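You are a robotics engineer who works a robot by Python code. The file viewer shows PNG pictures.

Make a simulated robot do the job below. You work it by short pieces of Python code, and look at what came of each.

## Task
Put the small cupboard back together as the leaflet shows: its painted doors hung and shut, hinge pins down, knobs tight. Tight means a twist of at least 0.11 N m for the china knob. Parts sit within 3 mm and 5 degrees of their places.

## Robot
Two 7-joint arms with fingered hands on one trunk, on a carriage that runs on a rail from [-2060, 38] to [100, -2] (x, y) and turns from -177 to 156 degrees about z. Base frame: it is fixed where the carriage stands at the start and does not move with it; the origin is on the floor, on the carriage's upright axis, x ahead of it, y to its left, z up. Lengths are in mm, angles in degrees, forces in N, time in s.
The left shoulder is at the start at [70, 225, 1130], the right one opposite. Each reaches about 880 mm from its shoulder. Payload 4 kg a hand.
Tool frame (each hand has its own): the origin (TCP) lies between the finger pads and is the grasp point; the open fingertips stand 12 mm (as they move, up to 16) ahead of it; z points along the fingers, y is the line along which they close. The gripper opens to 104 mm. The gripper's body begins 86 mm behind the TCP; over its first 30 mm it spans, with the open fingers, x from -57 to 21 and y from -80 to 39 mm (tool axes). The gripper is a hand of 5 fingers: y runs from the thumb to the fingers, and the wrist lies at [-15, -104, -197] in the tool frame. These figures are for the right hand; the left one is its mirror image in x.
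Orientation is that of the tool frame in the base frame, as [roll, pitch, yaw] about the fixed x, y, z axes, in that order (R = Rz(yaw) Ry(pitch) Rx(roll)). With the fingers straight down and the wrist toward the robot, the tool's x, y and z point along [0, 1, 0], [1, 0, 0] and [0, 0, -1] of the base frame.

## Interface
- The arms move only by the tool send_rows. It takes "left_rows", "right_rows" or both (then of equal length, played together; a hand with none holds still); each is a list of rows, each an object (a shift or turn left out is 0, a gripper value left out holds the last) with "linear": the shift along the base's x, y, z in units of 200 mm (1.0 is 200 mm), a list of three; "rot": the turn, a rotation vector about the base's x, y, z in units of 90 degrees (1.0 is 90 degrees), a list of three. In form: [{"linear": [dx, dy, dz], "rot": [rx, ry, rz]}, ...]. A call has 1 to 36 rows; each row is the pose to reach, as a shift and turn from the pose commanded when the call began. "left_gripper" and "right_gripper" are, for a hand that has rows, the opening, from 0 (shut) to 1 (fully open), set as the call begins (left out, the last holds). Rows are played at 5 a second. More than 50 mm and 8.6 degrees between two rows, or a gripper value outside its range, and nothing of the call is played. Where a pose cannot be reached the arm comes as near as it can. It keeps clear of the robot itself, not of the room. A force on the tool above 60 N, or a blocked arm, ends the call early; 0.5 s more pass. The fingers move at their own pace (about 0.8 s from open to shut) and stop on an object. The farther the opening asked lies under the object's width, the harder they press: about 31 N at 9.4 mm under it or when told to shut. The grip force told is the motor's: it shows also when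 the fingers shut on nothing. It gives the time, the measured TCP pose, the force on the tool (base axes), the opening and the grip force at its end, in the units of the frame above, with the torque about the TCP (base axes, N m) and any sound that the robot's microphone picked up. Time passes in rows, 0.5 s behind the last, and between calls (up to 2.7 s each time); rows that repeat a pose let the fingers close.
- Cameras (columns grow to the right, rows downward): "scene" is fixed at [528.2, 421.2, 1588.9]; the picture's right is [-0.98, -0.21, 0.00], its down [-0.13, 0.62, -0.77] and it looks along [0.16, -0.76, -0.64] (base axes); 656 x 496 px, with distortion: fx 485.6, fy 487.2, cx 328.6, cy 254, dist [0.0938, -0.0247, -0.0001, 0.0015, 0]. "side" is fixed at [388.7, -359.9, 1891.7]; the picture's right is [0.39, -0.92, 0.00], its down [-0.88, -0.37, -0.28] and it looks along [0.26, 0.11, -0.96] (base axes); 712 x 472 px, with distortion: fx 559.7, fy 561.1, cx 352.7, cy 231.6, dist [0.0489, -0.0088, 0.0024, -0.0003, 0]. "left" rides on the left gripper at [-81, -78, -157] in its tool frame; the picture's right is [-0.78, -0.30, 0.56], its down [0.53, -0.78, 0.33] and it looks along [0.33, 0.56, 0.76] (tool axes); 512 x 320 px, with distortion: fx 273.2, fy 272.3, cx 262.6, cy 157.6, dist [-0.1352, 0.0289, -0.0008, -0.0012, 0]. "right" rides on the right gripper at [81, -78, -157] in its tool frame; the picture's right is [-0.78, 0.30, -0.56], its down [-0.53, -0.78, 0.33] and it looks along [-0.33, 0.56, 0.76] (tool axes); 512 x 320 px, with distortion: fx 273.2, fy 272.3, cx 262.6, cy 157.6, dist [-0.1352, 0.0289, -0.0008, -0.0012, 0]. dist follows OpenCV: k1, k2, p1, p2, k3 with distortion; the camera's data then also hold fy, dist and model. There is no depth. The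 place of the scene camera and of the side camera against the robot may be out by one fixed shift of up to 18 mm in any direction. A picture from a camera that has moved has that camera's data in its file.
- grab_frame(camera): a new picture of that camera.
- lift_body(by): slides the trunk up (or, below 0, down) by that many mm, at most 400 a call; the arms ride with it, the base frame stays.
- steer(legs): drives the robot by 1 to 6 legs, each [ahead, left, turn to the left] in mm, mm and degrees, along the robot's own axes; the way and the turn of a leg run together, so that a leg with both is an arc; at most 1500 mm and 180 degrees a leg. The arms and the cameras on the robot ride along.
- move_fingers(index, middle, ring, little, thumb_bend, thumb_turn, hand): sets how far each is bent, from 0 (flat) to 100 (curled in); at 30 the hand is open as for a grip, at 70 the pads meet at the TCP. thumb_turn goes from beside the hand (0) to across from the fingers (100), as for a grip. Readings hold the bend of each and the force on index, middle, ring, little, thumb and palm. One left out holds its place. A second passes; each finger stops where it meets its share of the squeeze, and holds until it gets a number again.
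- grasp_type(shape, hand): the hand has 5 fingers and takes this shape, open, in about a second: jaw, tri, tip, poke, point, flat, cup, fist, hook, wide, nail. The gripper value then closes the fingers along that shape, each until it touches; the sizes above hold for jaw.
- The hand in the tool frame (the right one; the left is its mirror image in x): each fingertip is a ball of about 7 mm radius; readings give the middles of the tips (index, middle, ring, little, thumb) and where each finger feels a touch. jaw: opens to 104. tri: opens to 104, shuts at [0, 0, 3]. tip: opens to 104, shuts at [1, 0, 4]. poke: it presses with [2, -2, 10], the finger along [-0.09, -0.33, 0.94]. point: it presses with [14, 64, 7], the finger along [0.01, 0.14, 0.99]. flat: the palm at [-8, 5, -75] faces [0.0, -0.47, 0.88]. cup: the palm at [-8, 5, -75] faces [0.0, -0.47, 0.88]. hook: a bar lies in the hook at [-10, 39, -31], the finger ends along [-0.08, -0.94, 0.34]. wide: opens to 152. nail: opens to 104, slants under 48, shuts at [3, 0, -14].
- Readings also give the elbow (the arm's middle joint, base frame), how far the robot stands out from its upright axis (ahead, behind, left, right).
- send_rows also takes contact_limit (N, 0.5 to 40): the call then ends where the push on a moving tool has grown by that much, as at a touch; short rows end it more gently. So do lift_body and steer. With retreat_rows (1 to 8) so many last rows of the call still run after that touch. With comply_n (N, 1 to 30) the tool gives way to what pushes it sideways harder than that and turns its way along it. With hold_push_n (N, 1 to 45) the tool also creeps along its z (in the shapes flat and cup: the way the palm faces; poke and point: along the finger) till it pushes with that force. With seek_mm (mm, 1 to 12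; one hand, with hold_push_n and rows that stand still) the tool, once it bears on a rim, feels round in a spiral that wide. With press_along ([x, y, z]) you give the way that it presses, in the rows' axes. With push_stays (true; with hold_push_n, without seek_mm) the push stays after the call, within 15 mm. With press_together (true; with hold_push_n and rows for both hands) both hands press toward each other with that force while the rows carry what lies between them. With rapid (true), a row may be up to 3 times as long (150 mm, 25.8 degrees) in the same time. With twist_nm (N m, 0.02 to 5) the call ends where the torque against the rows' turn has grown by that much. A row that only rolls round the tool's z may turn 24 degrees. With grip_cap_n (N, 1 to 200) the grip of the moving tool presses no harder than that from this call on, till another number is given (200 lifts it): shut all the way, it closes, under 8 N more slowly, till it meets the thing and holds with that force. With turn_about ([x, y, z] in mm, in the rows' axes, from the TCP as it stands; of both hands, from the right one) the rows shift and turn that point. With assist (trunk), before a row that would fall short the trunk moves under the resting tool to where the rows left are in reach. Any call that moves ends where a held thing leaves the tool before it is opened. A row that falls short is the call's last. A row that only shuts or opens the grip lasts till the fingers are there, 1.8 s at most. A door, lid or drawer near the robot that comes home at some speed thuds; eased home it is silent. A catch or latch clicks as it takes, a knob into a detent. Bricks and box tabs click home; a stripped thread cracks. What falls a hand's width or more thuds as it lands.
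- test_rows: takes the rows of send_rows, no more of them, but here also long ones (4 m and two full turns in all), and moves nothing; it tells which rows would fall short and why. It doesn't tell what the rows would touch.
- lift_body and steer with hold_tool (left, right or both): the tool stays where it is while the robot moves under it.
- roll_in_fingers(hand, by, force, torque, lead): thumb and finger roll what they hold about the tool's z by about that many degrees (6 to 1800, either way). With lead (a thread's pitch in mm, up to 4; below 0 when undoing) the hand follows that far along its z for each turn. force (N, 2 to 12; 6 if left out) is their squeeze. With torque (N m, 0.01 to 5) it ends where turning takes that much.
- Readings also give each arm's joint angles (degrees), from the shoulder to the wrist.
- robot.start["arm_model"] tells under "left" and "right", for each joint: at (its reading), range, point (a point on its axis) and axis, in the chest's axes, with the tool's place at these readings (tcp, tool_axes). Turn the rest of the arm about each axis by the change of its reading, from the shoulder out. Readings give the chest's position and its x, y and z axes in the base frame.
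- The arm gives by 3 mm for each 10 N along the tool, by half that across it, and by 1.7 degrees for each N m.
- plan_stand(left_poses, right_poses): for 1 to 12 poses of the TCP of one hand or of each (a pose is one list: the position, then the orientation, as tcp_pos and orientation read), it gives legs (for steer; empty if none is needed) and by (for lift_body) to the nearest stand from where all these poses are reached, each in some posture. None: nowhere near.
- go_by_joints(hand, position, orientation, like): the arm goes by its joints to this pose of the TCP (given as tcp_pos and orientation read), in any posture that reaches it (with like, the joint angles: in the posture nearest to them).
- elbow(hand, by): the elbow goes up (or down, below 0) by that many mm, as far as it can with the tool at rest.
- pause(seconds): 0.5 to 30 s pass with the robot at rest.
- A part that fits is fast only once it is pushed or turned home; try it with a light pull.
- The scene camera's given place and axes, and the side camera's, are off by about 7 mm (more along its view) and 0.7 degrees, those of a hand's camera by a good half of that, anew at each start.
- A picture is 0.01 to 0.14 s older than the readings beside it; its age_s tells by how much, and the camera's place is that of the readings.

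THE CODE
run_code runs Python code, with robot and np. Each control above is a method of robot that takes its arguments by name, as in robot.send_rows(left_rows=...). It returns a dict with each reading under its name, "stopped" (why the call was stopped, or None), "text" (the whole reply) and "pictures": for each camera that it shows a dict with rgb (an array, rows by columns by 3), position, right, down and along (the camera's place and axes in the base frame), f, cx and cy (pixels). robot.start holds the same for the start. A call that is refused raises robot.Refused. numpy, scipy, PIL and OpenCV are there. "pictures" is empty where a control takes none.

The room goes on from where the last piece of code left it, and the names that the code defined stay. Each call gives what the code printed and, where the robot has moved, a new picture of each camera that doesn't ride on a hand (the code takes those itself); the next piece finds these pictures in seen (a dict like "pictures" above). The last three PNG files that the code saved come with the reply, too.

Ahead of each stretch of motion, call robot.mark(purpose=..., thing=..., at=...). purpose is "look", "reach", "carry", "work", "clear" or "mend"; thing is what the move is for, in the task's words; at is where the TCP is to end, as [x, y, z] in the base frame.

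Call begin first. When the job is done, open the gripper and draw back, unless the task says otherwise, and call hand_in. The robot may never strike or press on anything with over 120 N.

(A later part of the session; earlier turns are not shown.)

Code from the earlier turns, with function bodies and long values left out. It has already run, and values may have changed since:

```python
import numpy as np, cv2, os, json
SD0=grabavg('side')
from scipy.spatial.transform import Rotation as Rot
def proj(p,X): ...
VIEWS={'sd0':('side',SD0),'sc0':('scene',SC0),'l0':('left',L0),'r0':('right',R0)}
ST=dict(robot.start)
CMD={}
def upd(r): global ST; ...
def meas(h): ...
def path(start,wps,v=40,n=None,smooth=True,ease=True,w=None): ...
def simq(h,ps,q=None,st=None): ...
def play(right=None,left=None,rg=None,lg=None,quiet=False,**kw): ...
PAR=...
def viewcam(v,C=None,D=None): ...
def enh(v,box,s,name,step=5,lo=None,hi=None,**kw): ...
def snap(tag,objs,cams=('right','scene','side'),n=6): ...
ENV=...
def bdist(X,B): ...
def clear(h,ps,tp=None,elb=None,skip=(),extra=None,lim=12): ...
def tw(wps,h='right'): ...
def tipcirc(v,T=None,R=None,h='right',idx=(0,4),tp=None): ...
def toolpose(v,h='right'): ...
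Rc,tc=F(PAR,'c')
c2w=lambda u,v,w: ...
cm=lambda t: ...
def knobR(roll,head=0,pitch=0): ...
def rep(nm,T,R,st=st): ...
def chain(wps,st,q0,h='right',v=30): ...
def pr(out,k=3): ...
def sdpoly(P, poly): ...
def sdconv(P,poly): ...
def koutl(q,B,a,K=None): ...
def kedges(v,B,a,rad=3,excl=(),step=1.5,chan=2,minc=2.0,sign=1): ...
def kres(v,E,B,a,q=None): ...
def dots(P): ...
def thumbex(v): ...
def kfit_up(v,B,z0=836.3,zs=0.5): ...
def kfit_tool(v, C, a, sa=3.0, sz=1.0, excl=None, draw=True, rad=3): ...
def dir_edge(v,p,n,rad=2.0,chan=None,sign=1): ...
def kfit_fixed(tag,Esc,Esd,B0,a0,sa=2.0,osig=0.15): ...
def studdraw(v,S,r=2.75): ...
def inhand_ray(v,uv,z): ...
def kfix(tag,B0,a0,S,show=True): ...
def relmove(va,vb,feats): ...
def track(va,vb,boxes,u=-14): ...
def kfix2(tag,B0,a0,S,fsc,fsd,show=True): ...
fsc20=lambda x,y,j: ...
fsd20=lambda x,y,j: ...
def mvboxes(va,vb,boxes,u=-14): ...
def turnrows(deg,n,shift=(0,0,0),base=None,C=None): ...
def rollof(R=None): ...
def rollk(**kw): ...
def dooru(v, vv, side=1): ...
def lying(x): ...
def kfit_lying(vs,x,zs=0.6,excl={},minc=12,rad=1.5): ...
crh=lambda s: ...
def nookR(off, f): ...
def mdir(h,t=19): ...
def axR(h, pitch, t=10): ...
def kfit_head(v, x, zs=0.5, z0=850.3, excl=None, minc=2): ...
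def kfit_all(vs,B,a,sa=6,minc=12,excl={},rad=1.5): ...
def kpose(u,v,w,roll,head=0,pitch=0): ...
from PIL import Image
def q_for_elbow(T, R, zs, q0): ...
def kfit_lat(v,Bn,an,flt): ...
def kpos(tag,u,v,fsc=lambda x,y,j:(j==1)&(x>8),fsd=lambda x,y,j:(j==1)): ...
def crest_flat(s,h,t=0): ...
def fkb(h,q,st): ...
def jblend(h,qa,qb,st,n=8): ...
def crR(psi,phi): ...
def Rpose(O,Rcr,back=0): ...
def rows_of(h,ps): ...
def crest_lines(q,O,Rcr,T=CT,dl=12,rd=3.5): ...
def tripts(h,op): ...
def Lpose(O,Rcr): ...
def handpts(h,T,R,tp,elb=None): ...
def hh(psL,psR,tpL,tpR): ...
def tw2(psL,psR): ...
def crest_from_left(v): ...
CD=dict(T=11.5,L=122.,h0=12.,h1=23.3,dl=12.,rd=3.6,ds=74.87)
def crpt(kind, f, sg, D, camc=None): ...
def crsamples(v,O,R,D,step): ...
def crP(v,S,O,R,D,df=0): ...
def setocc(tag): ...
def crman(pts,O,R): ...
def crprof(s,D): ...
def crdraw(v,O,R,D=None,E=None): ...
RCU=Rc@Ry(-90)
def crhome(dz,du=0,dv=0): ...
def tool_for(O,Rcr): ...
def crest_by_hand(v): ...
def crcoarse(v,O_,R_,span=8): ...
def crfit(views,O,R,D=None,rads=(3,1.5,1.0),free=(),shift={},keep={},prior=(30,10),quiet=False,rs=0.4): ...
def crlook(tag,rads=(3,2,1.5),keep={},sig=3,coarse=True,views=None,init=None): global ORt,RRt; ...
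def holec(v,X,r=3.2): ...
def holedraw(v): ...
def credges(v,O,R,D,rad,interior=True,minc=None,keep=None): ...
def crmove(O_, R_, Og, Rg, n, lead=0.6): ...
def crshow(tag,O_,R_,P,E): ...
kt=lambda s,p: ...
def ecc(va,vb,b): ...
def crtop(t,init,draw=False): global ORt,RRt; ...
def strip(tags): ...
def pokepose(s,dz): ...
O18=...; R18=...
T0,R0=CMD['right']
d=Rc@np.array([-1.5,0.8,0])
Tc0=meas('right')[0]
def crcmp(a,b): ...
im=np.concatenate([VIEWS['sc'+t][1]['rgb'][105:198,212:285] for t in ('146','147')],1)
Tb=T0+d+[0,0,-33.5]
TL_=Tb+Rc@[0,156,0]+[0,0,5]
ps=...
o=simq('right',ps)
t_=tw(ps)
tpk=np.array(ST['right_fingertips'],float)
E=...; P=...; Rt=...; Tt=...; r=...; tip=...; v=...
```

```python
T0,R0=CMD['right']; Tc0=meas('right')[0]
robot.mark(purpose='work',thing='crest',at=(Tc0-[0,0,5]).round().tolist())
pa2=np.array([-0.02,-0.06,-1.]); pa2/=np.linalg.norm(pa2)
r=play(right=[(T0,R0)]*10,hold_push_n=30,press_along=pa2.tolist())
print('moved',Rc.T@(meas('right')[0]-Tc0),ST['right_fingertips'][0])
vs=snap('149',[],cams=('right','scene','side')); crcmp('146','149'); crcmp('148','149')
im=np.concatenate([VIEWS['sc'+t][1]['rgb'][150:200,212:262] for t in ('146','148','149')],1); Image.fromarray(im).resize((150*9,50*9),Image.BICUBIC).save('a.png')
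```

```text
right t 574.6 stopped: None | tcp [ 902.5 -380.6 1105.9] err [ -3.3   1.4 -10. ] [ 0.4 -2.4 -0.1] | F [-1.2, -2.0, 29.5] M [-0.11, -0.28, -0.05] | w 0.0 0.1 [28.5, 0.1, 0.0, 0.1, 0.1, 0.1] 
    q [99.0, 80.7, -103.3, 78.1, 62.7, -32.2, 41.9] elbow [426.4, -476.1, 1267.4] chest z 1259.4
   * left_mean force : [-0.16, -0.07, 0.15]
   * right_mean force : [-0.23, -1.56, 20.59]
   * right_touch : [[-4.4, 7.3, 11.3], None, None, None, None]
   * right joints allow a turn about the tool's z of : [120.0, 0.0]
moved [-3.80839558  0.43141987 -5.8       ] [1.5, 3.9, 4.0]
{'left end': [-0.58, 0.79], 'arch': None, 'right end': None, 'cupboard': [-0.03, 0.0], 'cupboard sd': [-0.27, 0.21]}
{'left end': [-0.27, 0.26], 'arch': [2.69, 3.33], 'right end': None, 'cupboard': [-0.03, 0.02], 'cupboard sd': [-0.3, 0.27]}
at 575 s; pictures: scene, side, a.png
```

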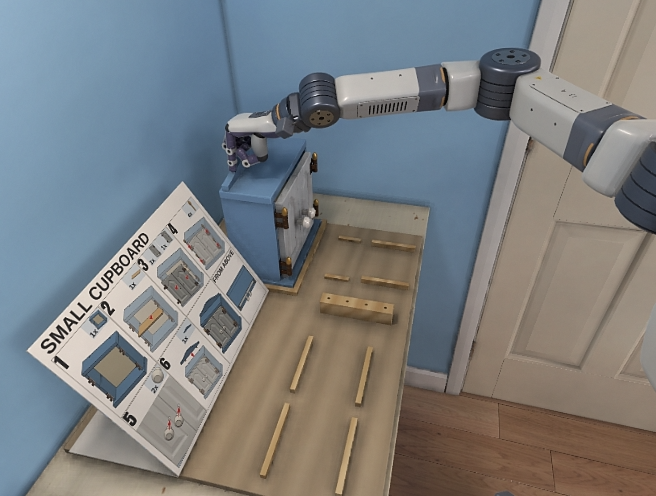

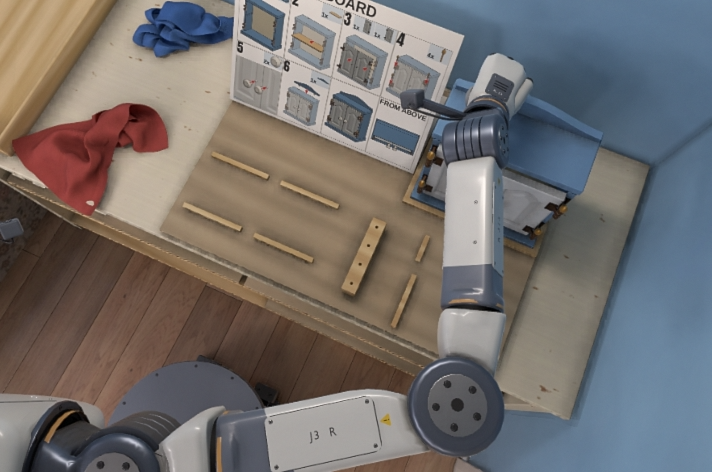

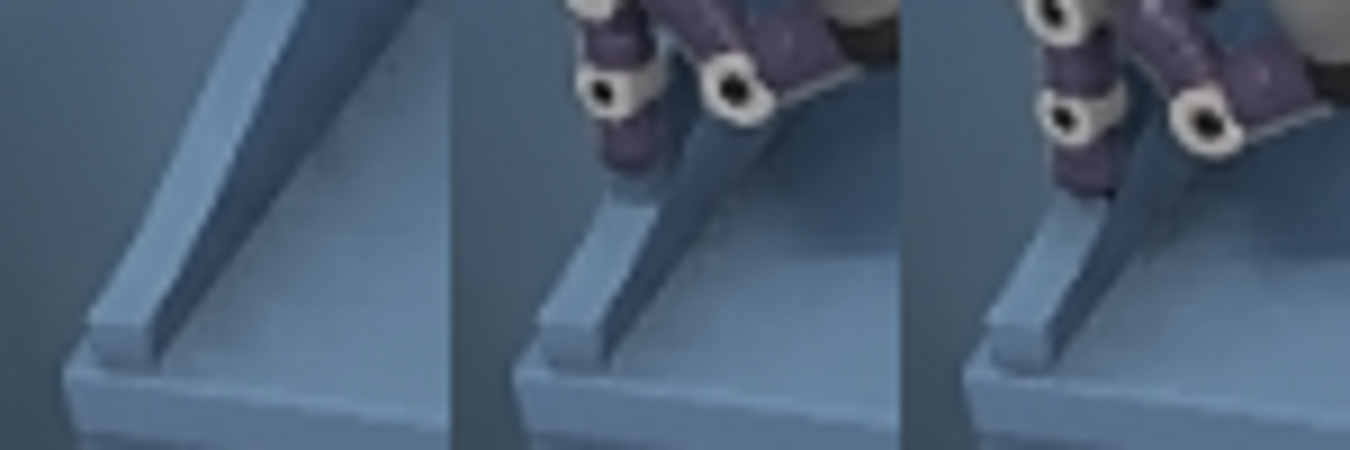

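```python
CMD['right']=(Tc0-[0,0,27],R0); Te=np.array([640,-420,1190.])
ps=[(Tc0+[0,0,z],R0) for z in (-17,-5)]+path((Tc0+[0,0,-5],R0),[(Tc0+[-2,0,22],R0),(Tc0+[-60,-5,55],R0),(Te,R0)],v=38)
o=simq('right',ps); pr(o,4); t_=tw(ps); print(len(ps),t_); print(clear('right',ps[3:],elb=[x[2][3] for x in o][3:],lim=20))
if t_.startswith('every'):
    robot.mark(purpose='clear',thing='crest',at=Te.tolist())
    r=play(right=ps)
    r=upd(robot.grasp_type(shape='jaw',hand='right')); print(r['right_grip_width'],r['left_grip_width'],r['right_tcp_pos'],r['left_tcp_pos'])
    vs=snap('150',[],cams=('right','scene','side')); setocc('150')
    O20,R20,P,E=crfit(['sd150','sc150'],crhome(1,0,0.4),RCU,CD,rads=(3,2,1.5),keep={k+'150':kt for k in('r','sd','sc')},prior=(30,1.5))
    print([(Rc.T@(O20+R20@[0,s*CD['ds'],0]-crhome(0,0,s*CD['ds']))).round(2).tolist() for s in (1,-1)],np.degrees(Rot.from_matrix(Rc.T@R20@RCU.T@Rc).as_rotvec()).round(2))
    crcmp('146','150'); print([dooru('sd150',v) for v in (-60,-30,-15,15,30,60)])
    enh('sd150',(400,65,615,265),5,'a.png',step=50,lo=20,hi=220)
    enh('sc150',(205,115,345,300),5,'b.png',step=50,lo=20,hi=220)
    Image.fromarray(VIEWS['r150'][1]['rgb']).resize((1280,800),Image.BICUBIC).save('c.png')
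```

```text
0 [98, 81, -102, 78, 64, -34, 40] 0.0 [431, -476, 1265]
   4 [101, 87, -93, 88, 65, -47, 36] 0.0 [395, -496, 1265]
   8 [102, 107, -85, 112, 67, -55, 36] 0.0 [283, -528, 1244]
   12 [102, 124, -80, 124, 75, -58, 30] 0.0 [188, -524, 1225]
13 every row is in reach
{}
right t 577.9 stopped: None | tcp [ 638.1 -421.5 1186.4] err [-1.9 -1.5 -3.6] [ 0.1 -0.3 -0.2] | F [-0.4, 0.7, 0.2] M [0.01, -0.03, 0.0] | w 0.0 0.0 [0.0, 0.1, 0.0, 0.0, 0.2, 0.0] 
    q [111.8, 123.3, -85.2, 123.5, 72.6, -62.5, 28.1] elbow [195.9, -522.4, 1194.1] chest z 1257.5
   * right joints allow a turn about the tool's z of : [80.0, -130.0]
95.5 52.5 [638.3, -421.5, 1186.2] [560.5, 303.2, 1197.1]
O [ 907.56 -458.07 1078.2 ] n {'sd150': 112, 'sc150': 87} mad 0.3 view off [] sig [0.2  0.15 0.3  0.17 0.3  0.1 ]
[[0.1, 0.34, 0.17], [0.1, 0.34, 0.71]] [-0.21 -0.19  0.  ]
{'left end': [0.03, -0.06], 'arch': [0.39, -0.47], 'right end': None, 'cupboard': [0.11, -0.04], 'cupboard sd': [-0.13, 0.07]}
[np.float64(-15.6), np.float64(-15.6), np.float64(-15.6), np.float64(-15.1), np.float64(-14.9), np.float64(-15.1)]
at 579 s; pictures: scene, side, a.png, b.png, c.png
```

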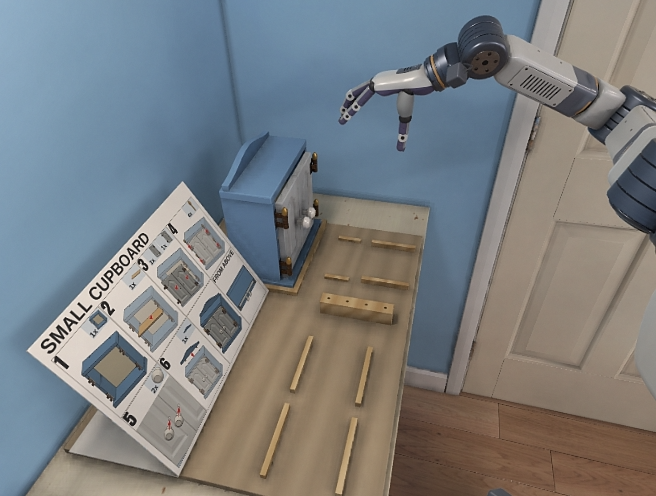

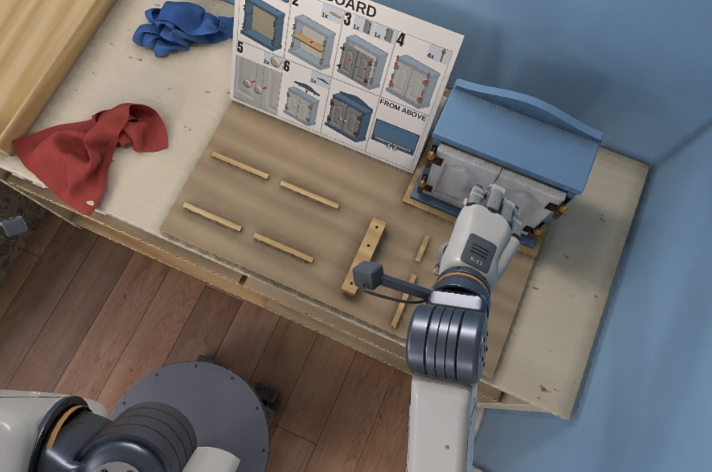

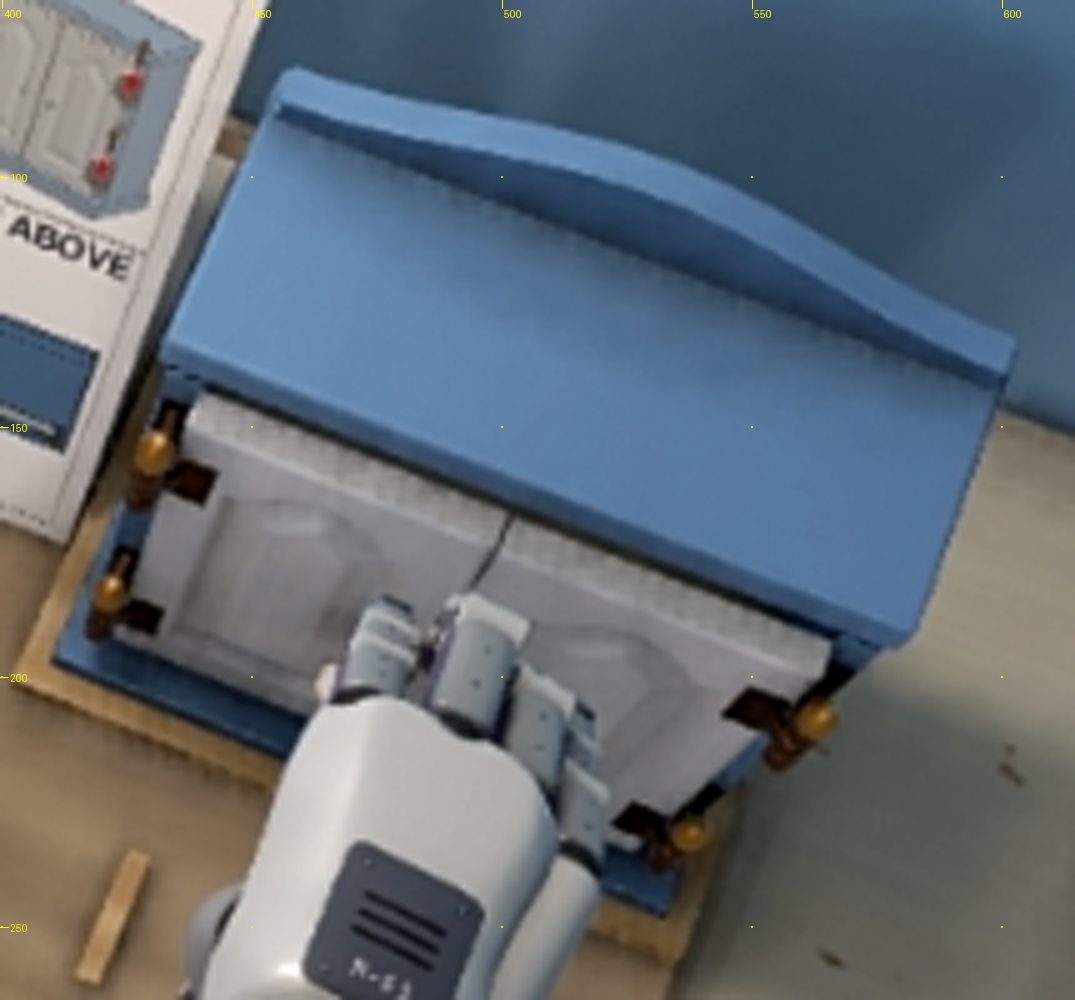

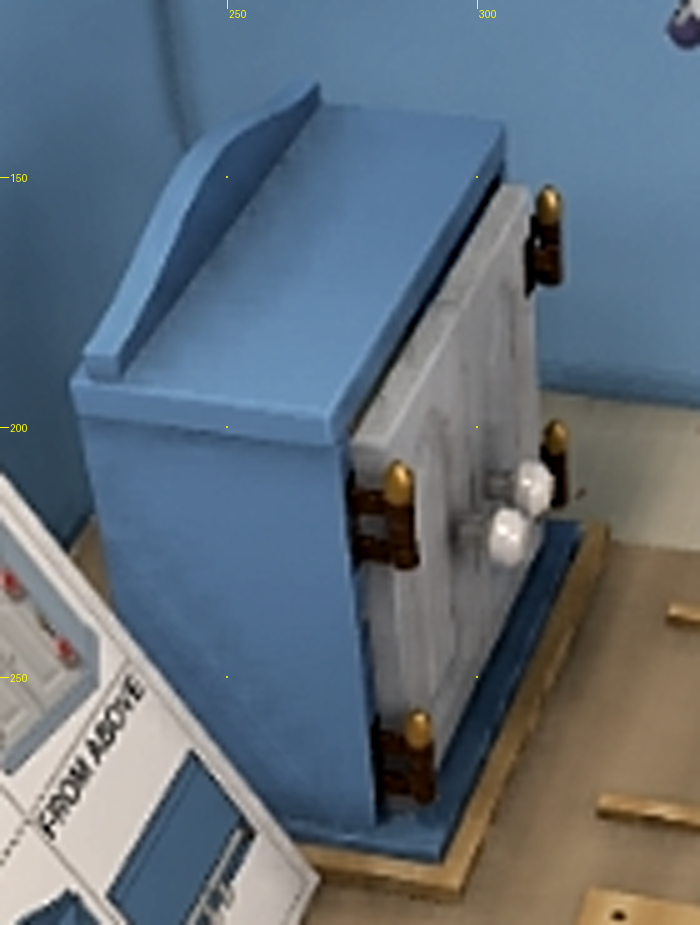

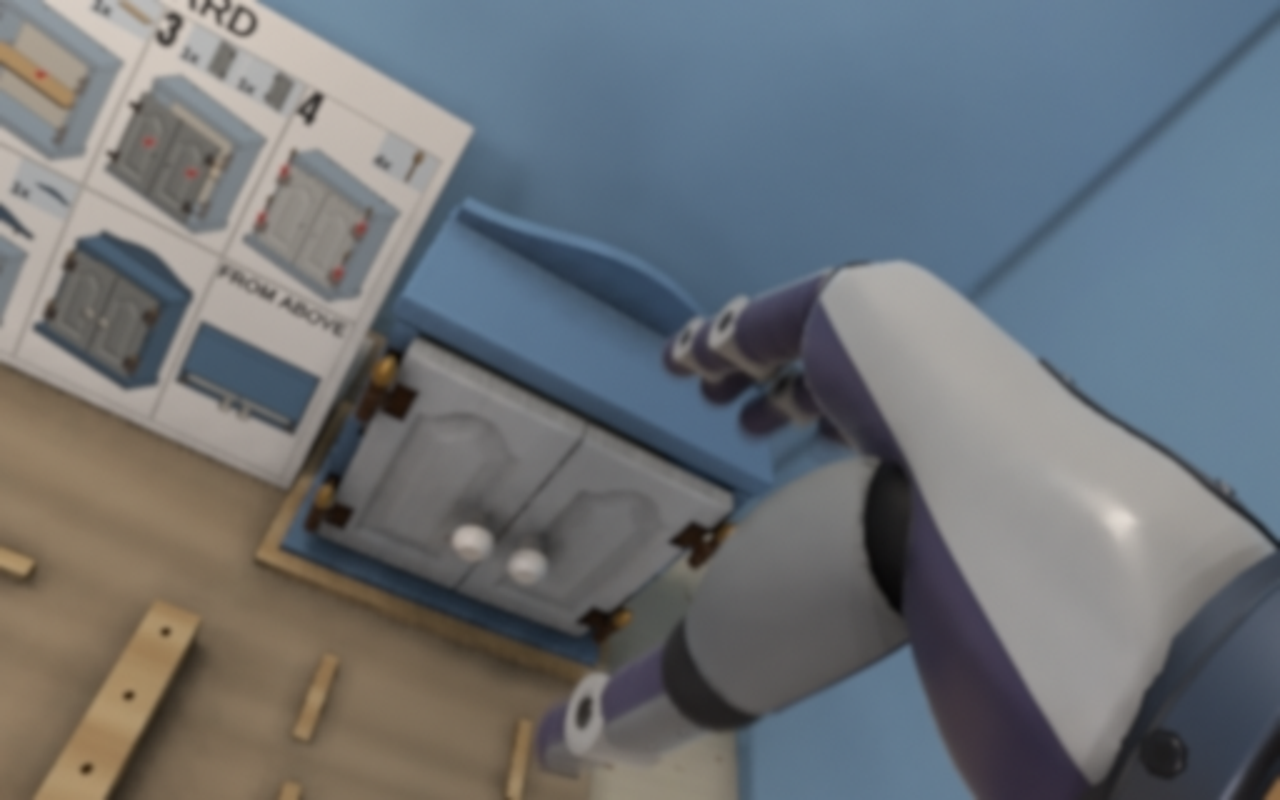

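```python
A=SD0['rgb'].astype(np.uint8); B=VIEWS['sd150'][1]['rgb'].astype(np.uint8)
Image.fromarray(np.concatenate([A,B],1)).save('a.png')
def cut(v,X,r):
    p=proj(viewcam(v),X)[0].round().astype(int); im=VIEWS[v][1]['rgb'][max(0,p[1]-r):p[1]+r,max(0,p[0]-r):p[0]+r].astype(float)
    return np.array(Image.fromarray(np.clip((im/255)**0.7*290,0,255).astype(np.uint8)).resize((330,330),Image.BICUBIC))
H=[c2w(PAR['hu'],s*PAR['hv'],PAR[k]-2) for s in (1,-1) for k in ('hz1','hz2')]
Image.fromarray(np.concatenate([np.concatenate([cut(v,X,r_) for X in H],1) for v,r_ in (('sc150',15),('r150',22))],0)).save('b.png')
print({i:np.round(ecc('sc118','sc150',b),2).tolist() for i,b in enumerate([(278,204,292,230),(281,254,296,280),(308,148,320,174),(311,196,321,210)])})
```

```text
{0: [0.02, 0.06], 1: [-0.1, 0.14], 2: [0.06, 0.13], 3: [-0.03, 0.0]}
at 579 s; pictures: a.png, b.png
```

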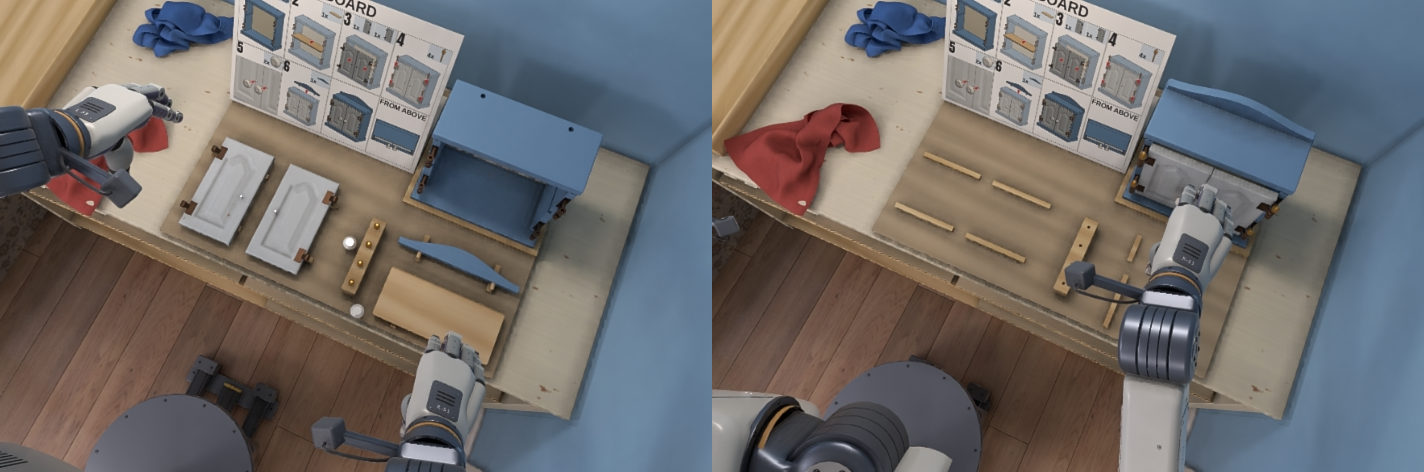

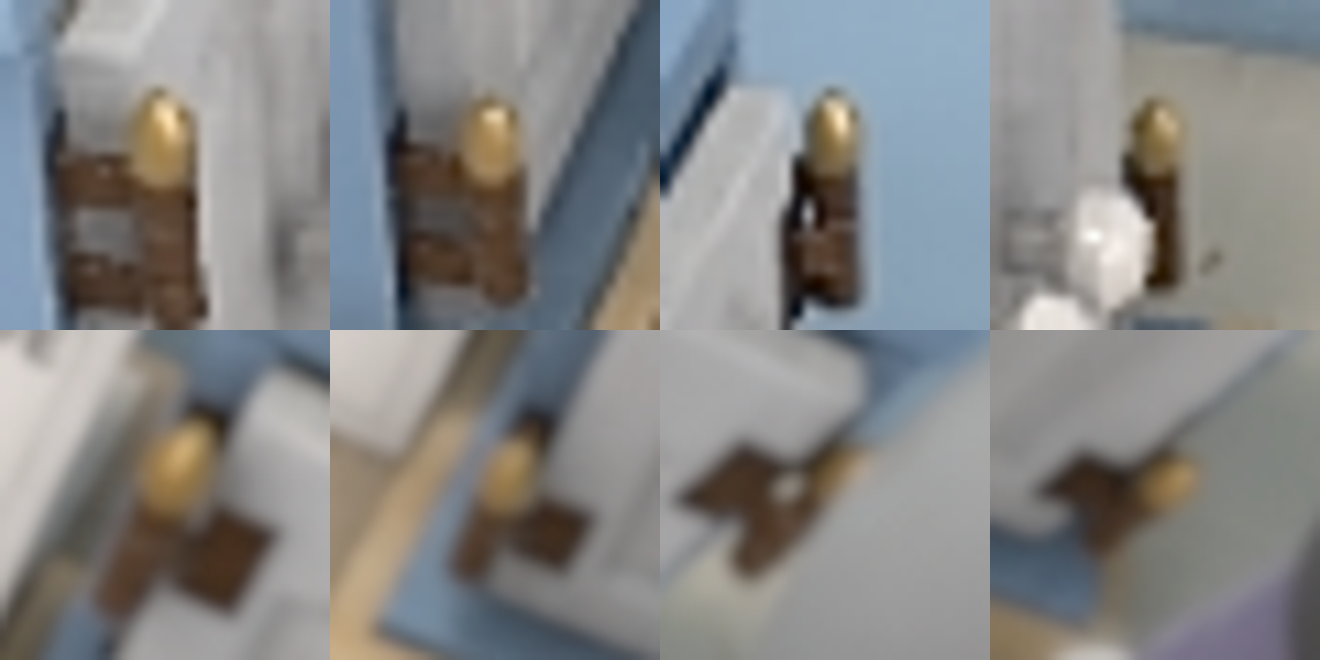

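Request:
hand_in()

```text
Handed in.
```

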